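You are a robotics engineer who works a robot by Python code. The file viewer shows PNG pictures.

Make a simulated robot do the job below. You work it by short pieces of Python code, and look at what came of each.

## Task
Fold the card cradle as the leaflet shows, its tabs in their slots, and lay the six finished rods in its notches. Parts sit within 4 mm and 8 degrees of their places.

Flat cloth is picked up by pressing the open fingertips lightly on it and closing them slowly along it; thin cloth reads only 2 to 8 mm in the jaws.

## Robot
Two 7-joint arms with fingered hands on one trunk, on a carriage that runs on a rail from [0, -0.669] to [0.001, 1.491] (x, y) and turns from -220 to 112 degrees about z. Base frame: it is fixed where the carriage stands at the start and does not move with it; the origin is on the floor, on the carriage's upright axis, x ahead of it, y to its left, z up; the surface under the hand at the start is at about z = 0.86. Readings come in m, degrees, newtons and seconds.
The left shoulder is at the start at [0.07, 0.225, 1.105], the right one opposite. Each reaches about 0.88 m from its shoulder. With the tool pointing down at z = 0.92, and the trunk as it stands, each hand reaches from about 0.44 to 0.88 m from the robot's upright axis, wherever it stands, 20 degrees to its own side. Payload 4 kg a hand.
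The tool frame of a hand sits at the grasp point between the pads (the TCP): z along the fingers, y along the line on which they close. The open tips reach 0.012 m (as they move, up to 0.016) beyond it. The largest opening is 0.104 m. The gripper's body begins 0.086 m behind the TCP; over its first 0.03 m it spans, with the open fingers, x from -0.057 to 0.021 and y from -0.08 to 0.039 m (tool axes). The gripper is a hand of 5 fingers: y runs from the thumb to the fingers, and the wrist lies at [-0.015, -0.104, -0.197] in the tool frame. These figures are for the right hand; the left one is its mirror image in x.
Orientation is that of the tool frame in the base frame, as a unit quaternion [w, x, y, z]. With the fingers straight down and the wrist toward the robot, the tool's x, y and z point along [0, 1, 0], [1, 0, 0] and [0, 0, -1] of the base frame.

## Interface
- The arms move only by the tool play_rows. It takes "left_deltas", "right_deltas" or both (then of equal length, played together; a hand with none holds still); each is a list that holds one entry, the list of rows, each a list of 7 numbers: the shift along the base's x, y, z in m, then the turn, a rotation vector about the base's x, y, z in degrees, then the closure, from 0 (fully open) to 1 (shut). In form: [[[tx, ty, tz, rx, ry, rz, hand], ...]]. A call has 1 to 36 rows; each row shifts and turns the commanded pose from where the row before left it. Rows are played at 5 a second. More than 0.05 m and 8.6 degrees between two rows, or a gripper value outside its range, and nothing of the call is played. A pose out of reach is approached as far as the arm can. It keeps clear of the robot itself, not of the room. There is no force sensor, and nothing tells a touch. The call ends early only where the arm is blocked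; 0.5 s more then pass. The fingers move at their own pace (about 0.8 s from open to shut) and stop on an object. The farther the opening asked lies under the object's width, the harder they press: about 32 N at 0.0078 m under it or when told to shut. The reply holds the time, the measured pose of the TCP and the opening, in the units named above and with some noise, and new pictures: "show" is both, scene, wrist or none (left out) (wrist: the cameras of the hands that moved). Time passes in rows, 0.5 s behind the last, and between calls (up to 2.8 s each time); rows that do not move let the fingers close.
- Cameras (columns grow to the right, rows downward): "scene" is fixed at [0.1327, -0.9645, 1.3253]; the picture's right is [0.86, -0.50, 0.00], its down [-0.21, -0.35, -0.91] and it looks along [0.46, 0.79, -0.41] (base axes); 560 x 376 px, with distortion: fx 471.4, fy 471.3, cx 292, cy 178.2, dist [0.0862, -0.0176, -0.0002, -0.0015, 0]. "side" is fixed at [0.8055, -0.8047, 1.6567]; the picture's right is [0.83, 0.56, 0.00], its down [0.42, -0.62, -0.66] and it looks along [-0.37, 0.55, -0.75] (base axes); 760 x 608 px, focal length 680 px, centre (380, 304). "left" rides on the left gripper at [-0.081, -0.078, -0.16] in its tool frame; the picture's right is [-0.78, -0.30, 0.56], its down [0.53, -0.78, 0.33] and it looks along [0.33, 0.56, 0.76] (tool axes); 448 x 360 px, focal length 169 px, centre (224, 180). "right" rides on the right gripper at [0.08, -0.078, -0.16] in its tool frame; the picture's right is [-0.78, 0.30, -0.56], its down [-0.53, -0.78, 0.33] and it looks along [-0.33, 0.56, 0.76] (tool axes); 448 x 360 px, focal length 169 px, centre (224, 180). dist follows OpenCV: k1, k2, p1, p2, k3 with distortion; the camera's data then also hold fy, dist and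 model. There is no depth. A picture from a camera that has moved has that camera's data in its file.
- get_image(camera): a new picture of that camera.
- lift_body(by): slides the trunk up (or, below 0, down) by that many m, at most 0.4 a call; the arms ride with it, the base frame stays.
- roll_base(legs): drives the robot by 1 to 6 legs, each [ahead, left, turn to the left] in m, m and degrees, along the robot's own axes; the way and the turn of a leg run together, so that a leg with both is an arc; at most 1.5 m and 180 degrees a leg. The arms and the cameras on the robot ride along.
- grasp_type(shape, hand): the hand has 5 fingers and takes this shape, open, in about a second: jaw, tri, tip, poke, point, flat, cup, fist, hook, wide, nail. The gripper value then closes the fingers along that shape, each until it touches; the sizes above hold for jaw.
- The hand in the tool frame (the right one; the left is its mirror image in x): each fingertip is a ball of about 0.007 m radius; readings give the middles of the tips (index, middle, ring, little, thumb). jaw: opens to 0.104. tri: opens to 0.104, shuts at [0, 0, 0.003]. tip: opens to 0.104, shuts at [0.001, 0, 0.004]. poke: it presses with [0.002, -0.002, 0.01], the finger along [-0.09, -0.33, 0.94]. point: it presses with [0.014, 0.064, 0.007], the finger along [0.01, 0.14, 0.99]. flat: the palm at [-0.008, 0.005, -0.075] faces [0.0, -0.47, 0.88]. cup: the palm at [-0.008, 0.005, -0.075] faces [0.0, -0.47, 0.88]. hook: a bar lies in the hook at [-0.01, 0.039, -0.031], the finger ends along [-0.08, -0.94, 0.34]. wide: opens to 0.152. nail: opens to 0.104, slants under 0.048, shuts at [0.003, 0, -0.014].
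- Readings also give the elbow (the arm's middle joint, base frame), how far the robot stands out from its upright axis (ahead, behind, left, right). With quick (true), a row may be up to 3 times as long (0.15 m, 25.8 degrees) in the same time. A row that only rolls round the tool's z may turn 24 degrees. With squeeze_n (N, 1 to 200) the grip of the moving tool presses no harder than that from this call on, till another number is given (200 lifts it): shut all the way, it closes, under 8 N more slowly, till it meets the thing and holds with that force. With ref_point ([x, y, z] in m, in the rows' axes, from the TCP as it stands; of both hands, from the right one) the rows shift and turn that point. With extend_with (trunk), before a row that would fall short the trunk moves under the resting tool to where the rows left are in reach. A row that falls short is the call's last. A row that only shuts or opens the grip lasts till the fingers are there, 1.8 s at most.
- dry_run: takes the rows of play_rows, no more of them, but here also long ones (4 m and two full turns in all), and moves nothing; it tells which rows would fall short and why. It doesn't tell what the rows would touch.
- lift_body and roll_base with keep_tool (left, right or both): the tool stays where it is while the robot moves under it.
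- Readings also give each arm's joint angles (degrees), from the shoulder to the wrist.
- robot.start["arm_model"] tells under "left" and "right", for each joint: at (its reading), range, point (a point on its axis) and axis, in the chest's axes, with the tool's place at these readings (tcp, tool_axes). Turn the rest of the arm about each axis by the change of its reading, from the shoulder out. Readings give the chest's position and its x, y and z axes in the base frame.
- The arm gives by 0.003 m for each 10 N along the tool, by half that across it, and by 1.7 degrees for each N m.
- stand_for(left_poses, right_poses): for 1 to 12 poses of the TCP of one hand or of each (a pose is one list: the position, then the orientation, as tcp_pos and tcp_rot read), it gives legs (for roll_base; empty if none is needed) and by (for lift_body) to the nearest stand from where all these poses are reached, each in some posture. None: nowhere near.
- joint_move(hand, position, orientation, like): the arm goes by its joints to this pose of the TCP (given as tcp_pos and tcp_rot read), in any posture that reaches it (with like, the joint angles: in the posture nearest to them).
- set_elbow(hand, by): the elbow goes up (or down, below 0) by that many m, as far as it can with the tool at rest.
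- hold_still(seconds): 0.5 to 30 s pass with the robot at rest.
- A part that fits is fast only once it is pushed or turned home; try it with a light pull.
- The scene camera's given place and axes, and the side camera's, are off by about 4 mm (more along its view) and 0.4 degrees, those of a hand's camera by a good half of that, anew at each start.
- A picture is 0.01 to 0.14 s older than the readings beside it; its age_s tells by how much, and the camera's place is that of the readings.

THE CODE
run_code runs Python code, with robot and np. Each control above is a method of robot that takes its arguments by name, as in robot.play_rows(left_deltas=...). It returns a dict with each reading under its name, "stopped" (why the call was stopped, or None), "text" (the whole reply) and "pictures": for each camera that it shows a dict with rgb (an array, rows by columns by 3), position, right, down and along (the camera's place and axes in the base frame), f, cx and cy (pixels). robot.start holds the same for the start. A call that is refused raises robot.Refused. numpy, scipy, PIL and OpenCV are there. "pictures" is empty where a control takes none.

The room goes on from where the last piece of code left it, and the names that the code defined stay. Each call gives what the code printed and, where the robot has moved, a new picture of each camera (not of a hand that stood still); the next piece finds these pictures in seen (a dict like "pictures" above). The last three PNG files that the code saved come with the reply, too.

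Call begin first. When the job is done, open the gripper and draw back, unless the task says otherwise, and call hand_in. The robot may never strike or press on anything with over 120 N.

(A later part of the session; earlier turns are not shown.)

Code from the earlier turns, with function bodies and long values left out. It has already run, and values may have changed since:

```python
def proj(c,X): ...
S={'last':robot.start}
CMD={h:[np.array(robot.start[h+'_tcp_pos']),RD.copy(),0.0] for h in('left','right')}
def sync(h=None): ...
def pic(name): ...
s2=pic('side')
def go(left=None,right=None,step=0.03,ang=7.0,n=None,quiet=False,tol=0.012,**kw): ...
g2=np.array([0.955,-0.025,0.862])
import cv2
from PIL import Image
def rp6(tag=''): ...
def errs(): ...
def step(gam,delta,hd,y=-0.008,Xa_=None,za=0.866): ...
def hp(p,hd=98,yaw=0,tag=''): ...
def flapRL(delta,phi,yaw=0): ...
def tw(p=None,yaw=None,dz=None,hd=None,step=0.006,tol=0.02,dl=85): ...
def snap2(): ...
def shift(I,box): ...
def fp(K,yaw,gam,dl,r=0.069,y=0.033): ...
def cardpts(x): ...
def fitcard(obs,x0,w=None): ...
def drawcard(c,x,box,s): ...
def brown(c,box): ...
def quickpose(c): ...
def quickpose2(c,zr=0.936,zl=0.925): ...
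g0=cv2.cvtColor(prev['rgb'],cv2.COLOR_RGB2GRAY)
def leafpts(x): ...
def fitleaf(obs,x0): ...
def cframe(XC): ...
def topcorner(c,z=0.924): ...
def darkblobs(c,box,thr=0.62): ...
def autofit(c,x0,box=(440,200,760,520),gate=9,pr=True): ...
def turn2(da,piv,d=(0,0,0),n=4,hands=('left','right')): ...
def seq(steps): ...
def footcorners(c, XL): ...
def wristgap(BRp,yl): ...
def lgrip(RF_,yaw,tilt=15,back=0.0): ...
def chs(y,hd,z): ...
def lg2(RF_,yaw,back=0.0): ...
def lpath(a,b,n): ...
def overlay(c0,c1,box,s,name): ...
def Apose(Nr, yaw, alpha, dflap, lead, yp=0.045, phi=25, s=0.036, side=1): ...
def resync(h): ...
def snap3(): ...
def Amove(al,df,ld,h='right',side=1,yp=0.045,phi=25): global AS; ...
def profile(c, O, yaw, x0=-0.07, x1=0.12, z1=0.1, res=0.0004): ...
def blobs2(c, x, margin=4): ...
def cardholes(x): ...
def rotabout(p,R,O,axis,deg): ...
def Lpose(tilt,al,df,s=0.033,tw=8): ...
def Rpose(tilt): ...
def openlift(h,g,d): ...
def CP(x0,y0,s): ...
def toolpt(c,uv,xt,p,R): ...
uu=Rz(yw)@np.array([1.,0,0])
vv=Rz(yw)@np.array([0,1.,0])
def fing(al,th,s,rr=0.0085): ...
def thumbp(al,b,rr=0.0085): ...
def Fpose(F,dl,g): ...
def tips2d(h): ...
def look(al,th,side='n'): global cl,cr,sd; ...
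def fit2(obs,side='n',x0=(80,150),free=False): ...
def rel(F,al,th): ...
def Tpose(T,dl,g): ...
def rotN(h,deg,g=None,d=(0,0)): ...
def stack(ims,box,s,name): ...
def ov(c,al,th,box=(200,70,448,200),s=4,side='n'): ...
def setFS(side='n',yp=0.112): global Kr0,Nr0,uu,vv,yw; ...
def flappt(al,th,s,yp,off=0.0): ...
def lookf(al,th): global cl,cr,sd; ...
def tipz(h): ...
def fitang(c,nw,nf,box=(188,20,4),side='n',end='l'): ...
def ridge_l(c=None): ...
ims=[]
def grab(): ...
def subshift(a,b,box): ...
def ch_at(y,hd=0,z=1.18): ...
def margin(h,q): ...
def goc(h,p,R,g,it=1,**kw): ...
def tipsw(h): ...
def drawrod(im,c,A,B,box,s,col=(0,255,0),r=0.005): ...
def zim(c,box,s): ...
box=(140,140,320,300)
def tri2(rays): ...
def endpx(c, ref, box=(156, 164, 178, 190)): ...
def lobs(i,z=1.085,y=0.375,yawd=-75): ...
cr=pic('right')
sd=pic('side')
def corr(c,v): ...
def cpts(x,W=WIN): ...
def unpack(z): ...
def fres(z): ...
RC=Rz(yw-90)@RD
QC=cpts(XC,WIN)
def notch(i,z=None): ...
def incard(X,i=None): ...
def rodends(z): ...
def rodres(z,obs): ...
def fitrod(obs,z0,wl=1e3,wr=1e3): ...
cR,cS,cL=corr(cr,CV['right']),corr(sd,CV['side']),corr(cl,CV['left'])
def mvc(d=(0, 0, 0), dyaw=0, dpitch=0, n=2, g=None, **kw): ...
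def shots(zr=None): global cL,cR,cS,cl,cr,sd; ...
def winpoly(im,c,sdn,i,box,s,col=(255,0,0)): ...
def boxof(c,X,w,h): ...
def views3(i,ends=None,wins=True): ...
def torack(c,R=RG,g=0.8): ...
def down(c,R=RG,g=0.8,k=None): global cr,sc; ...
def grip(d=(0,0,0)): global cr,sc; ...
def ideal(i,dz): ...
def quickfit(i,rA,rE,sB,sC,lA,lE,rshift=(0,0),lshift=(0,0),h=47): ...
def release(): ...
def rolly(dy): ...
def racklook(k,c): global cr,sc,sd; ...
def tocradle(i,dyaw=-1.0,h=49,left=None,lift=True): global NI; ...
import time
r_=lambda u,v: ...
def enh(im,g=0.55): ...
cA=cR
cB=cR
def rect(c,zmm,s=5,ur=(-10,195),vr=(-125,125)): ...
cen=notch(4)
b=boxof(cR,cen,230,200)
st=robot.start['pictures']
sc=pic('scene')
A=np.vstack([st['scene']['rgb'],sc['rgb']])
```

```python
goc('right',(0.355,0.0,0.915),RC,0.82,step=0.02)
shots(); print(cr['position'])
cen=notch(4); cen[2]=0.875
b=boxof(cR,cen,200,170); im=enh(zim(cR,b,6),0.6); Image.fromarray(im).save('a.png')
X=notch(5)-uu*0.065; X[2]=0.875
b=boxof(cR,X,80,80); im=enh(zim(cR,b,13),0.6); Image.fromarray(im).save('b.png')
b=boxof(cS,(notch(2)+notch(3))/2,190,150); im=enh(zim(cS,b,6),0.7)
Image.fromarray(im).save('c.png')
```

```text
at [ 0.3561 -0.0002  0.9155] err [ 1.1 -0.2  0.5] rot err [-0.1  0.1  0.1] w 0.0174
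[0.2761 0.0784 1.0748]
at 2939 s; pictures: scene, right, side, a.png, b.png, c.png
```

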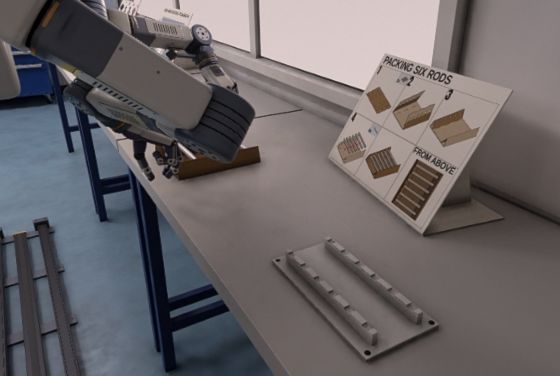

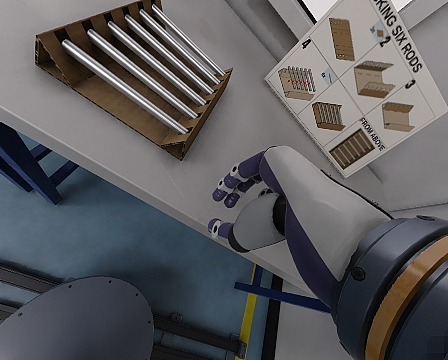

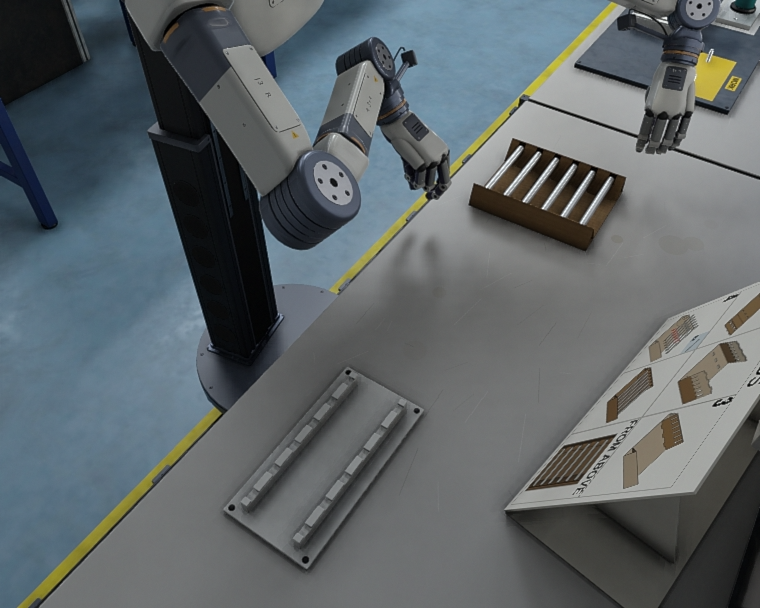

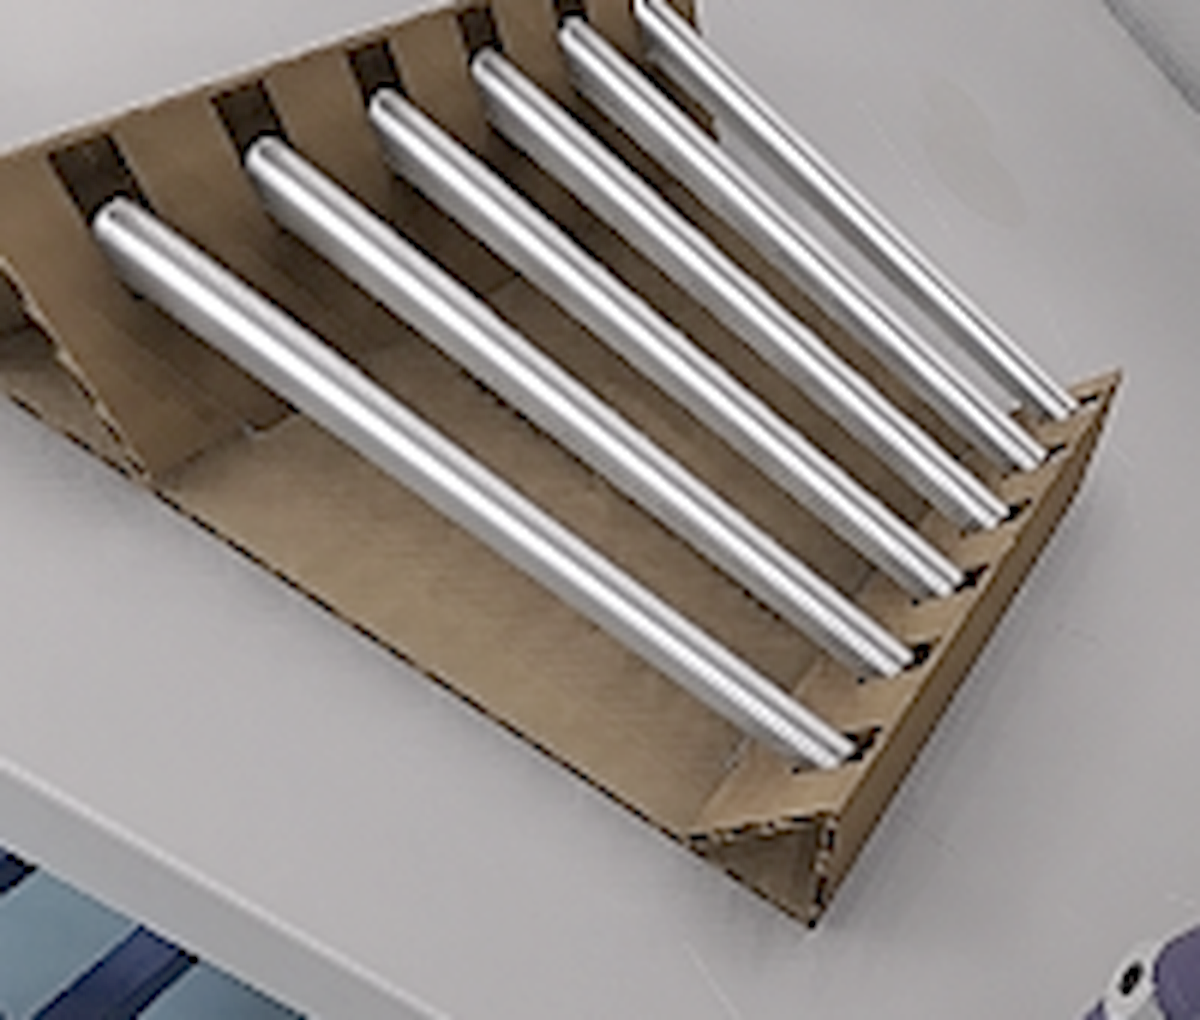

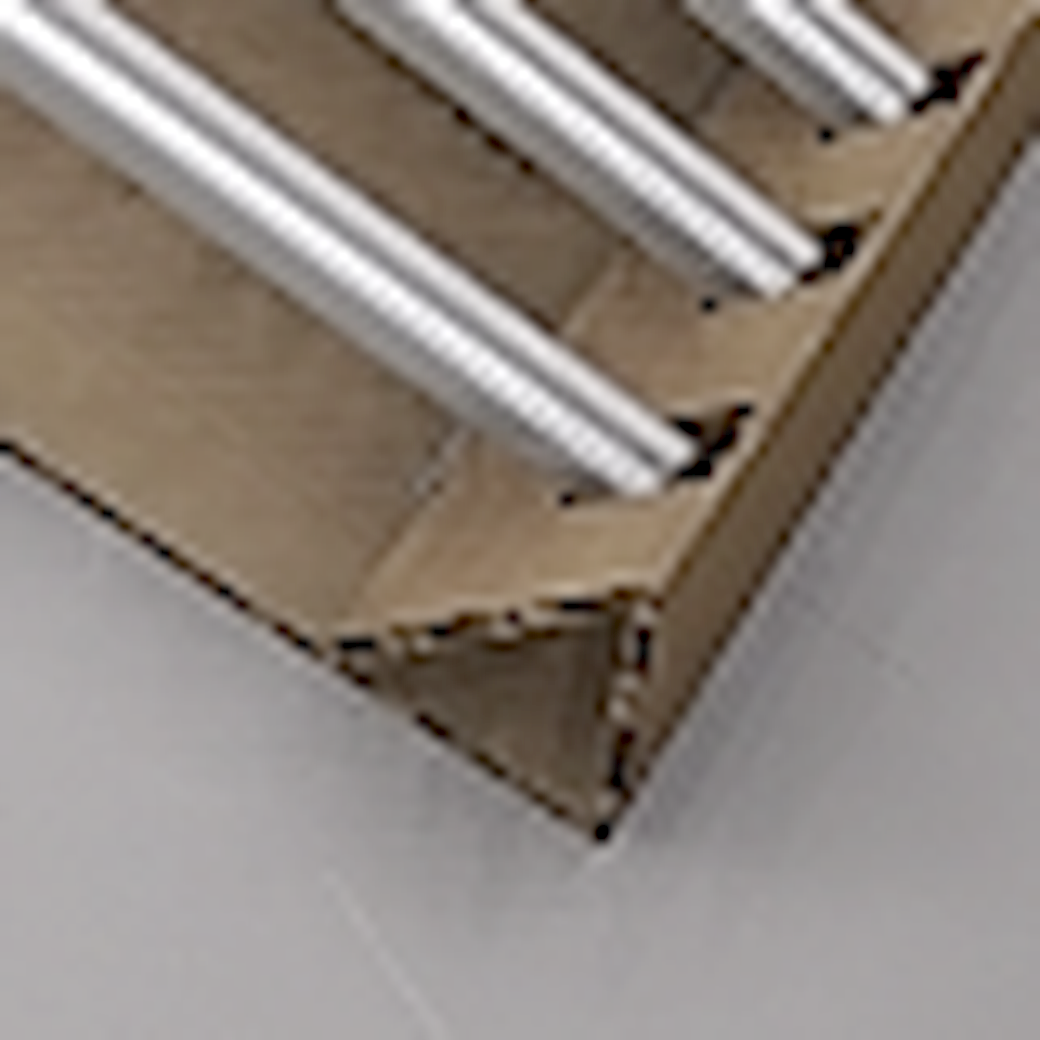

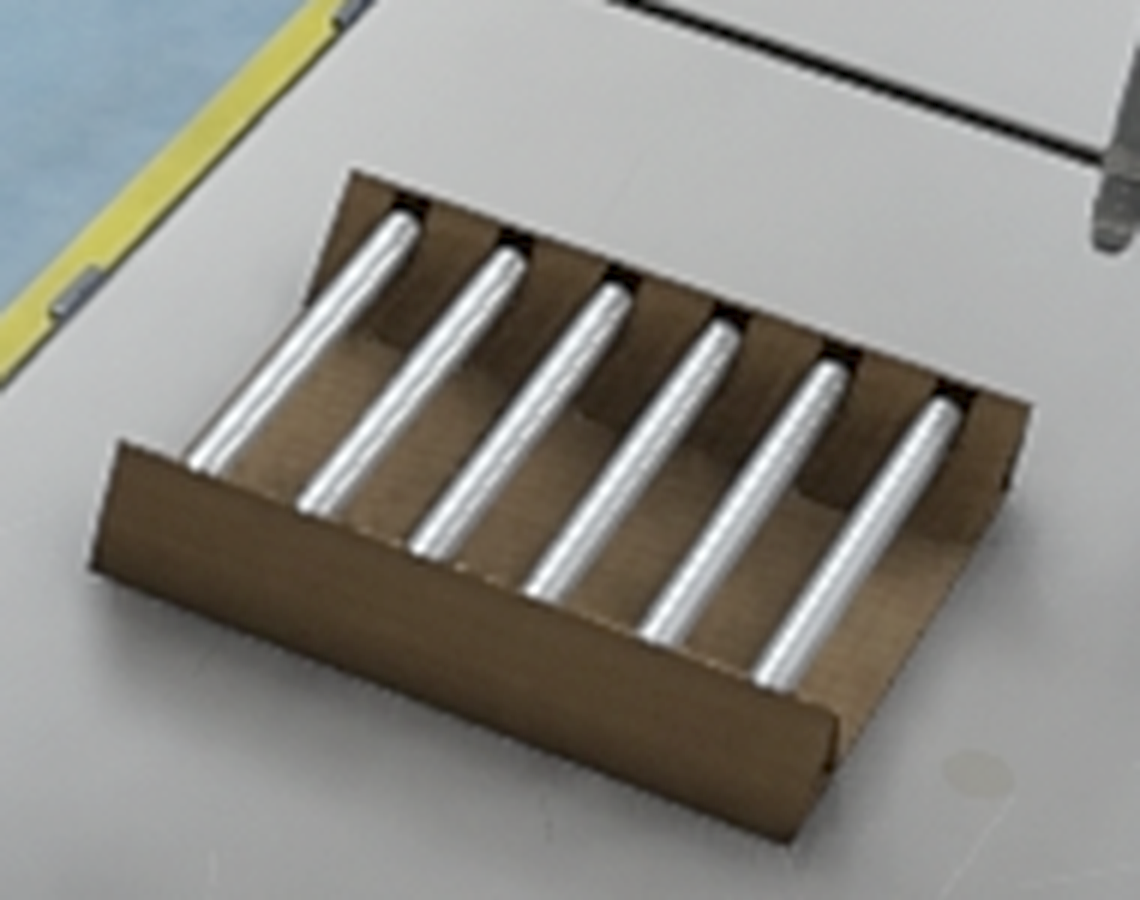

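```python
s0=pic('side')
pl,Rl,gl=CMD['left']
go(right=((0.37,-0.03,1.02),RC,0.82),left=((0.60,0.335,1.03),Rl,gl),step=0.02)
go(right=((0.42,-0.20,1.08),RC,0.0),left=((0.46,0.42,1.08),Rl,0.0),step=0.025)
print(errs(), S['last']['left_gripper_width'], S['last']['right_gripper_width'])
s1=pic('side')
robot.hold_still(seconds=30); robot.hold_still(seconds=30)
s2=pic('side'); sc=pic('scene')
box=(455,125,645,265)
ims=[zim(s,box,5) for s in (s0,s2)]
Image.fromarray(np.vstack(ims)).save('a.png')
g0=cv2.cvtColor(s0['rgb'],cv2.COLOR_RGB2GRAY).astype(np.float32); g2=cv2.cvtColor(s2['rgb'],cv2.COLOR_RGB2GRAY).astype(np.float32)
for nm,(x0,y0,x1,y1) in dict(farL=(505,132,540,160),farR=(600,165,635,195),nearL=(464,176,500,210),nearR=(570,218,602,255)).items():
    sh,_=cv2.phaseCorrelate(g0[y0:y1,x0:x1].copy(),g2[y0:y1,x0:x1].copy(),cv2.createHanningWindow((x1-x0,y1-y0),cv2.CV_32F)); print(nm,np.round(sh,2))
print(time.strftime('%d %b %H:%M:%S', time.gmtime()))
```

```text
left p [0.5995 0.3358 1.0281] err mm [-0.5  0.8 -1.9] rot err [-0.4  0.3  0. ] w 0.0107 q [69.1, 34.2, -58.8, 48.5, 100.7, -83.7, -77.2] elb [0.2651, 0.4164, 1.2235]
right p [ 0.3679 -0.0285  1.021 ] err mm [-2.1  1.5  1. ] rot err [-0.1  0.1  0.1] w 0.0174 q [61.9, 25.9, -89.3, 137.9, 28.2, -115.3, 106.7] elb [0.4065, -0.3306, 1.1716]
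t 2941.1 stopped None chest [-0.0009, -0.0411, 1.3164]
STOPPED time_s: 2942.1
left_tcp_pos: [0.5463, 0.3691, 1.0481]
left_tcp_rot: [0.002, 0.991, 0.132, -0.003]
left_gripper_width: 0.0446
left_shape: jaw
left_fingertips: [[-0.0059, 0.0292, 0.0044], [0.0114, 0.0299, 0.0043], [0.0282, 0.0303, 0.0002], [0.0423, 0.0325, -0.0135], [0.001, -0.0317, 0.0034]]
left_joint angles: [65.2, 45.6, -56.4, 63.2, 103.3, -84.8, -73.4]
left_elbow: [0.2172, 0.4613, 1.2213]
right_tcp_pos: [0.3849, -0.0796, 1.0383]
right_tcp_rot: [0.0, 0.698, 0.716, -0.001]
right_gripper_width: 0.0468
right_shape: tri
right_fingertips: [[0.0089, 0.0323, 0.0049], [-0.0074, 0.0329, 0.004], [-0.0252, -0.0075, -0.0541], [-0.0369, -0.007, -0.0616], [0.0006, -0.0333, 0.0032]]
right_joint angles: [70.7, 38.2, -92.6, 143.9, 34.2, -107.4, 107.6]
right_elbow: [0.4031, -0.3954, 1.2237]
right hand out of reach, approached as far as the arm can: row 3 (row 3: joint 4 at its end (1 is at the shoulder); short by 0.012 m and 0.0 degrees)
left joints allow a turn about the tool's z of: [90.0, -240.0]
right joints allow a turn about the tool's z of: [50.0, 0.0]
trunk travel left (down, up): [-0.812, 0.128]
robot x, y, heading: [-0.0014, -0.0402, 10.5]
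stands out: [0.676, 0.276, 1.747, 0.857]
chest position: [-0.0009, -0.0406, 1.3166]
chest axes: [[0.984, 0.1779, 0.0], [-0.1779, 0.984, -0.0005], [-0.0001, 0.0005, 1.0]]
Traceback (most recent call last):
  File "code473", line 4, in <module>
    go(right=((0.42,-0.20,1.08),RC,0.0),left=((0.46,0.42,1.08),Rl,0.0),step=0.025)
    ~~^^^^^^^^^^^^^^^^^^^^^^^^^^^^^^^^^^^^^^^^^^^^^^^^^^^^^^^^^^^^^^^^^^^^^^^^^^^^
  File "code11", line 13, in go
    raise RuntimeError('stopped')
RuntimeError: stopped
at 2942 s; pictures: scene, right, left, side
```

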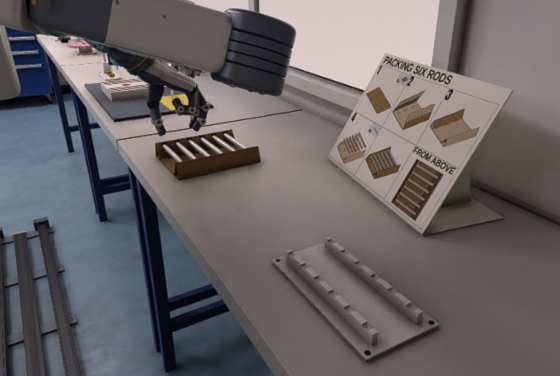

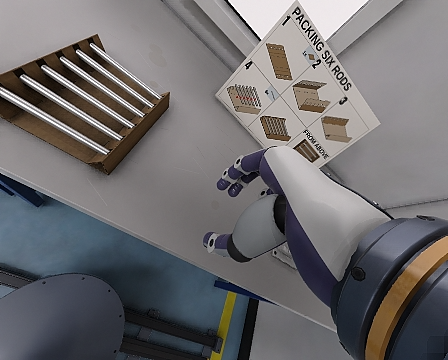

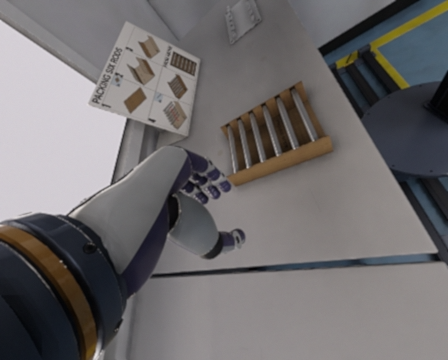

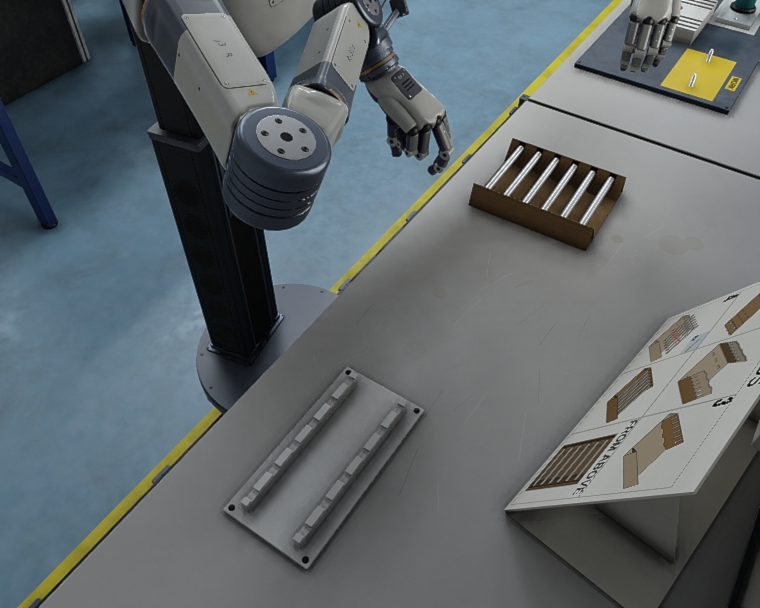

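```python
sync()
pr,Rr,_=CMD['right']; pl,Rl,_=CMD['left']
go(right=((0.44,-0.11,1.04),Rr,0.0),left=((0.48,0.41,1.06),Rl,0.0),step=0.02,quiet=True)
go(right=(CMD['right'][0],Rr,0.0),left=(CMD['left'][0],Rl,0.0),n=3,quiet=True)
r=robot.lift_body(by=0.06); print(r['stopped'],r['left_tcp_pos'],r['right_tcp_pos'],r['left_gripper_width'],r['right_gripper_width'])
robot.hold_still(seconds=30); robot.hold_still(seconds=30)
s2=pic('side'); sc=pic('scene')
box=(455,125,645,265)
ims=[zim(s,box,5) for s in (s0,s2)]
Image.fromarray(np.vstack(ims)).save('a.png')
g0=cv2.cvtColor(s0['rgb'],cv2.COLOR_RGB2GRAY).astype(np.float32); g2=cv2.cvtColor(s2['rgb'],cv2.COLOR_RGB2GRAY).astype(np.float32)
for nm,(x0,y0,x1,y1) in dict(farL=(504,130,540,162),farR=(600,164,636,196),nearL=(464,176,500,212),nearR=(570,218,602,254)).items():
    sh,_=cv2.phaseCorrelate(g0[y0:y1,x0:x1].copy(),g2[y0:y1,x0:x1].copy(),cv2.createHanningWindow((x1-x0,y1-y0),cv2.CV_32F)); print(nm,np.round(sh,2))
```

```text
None [0.4809, 0.409, 1.1198] [0.4411, -0.1115, 1.1] 0.0958 0.0964
farL [0.21 0.1 ]
farR [ 0.24 -0.16]
nearL [0.01 0.03]
nearR [ 0.21 -0.07]
at 3006 s; pictures: scene, right, left, side, a.png
```

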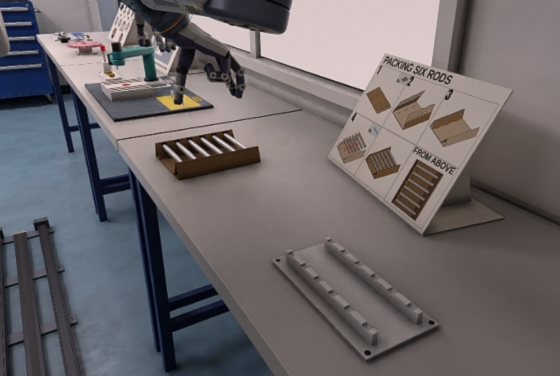

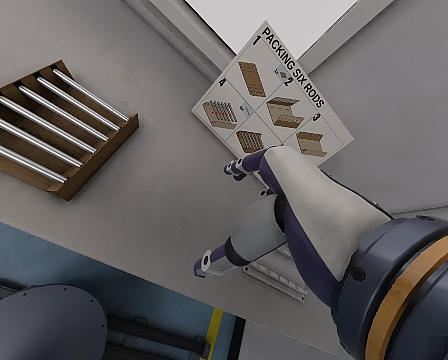

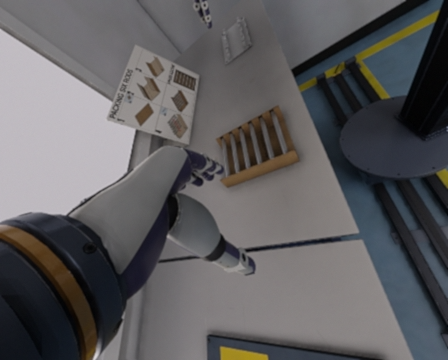

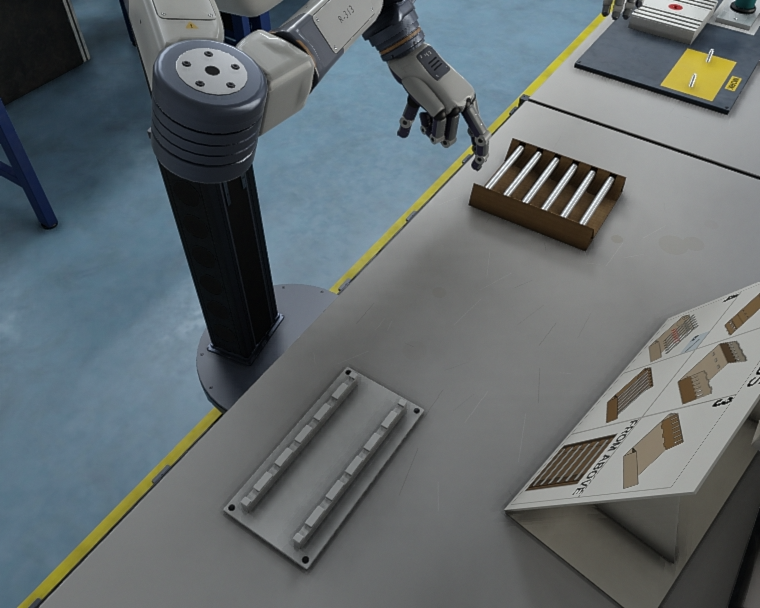

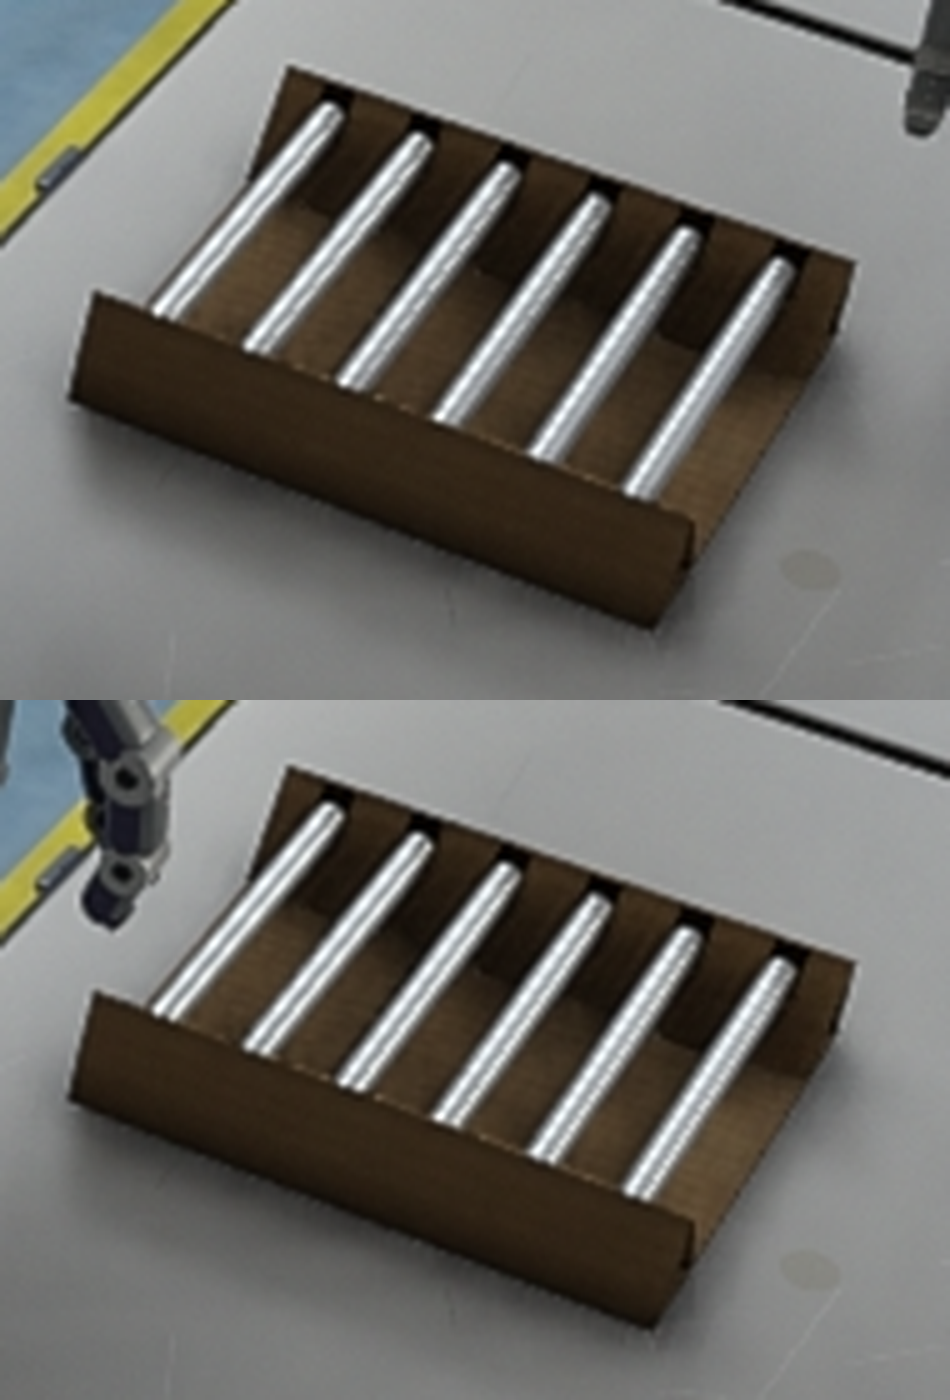

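Request:
hand_in()

```text
Handed in.
```

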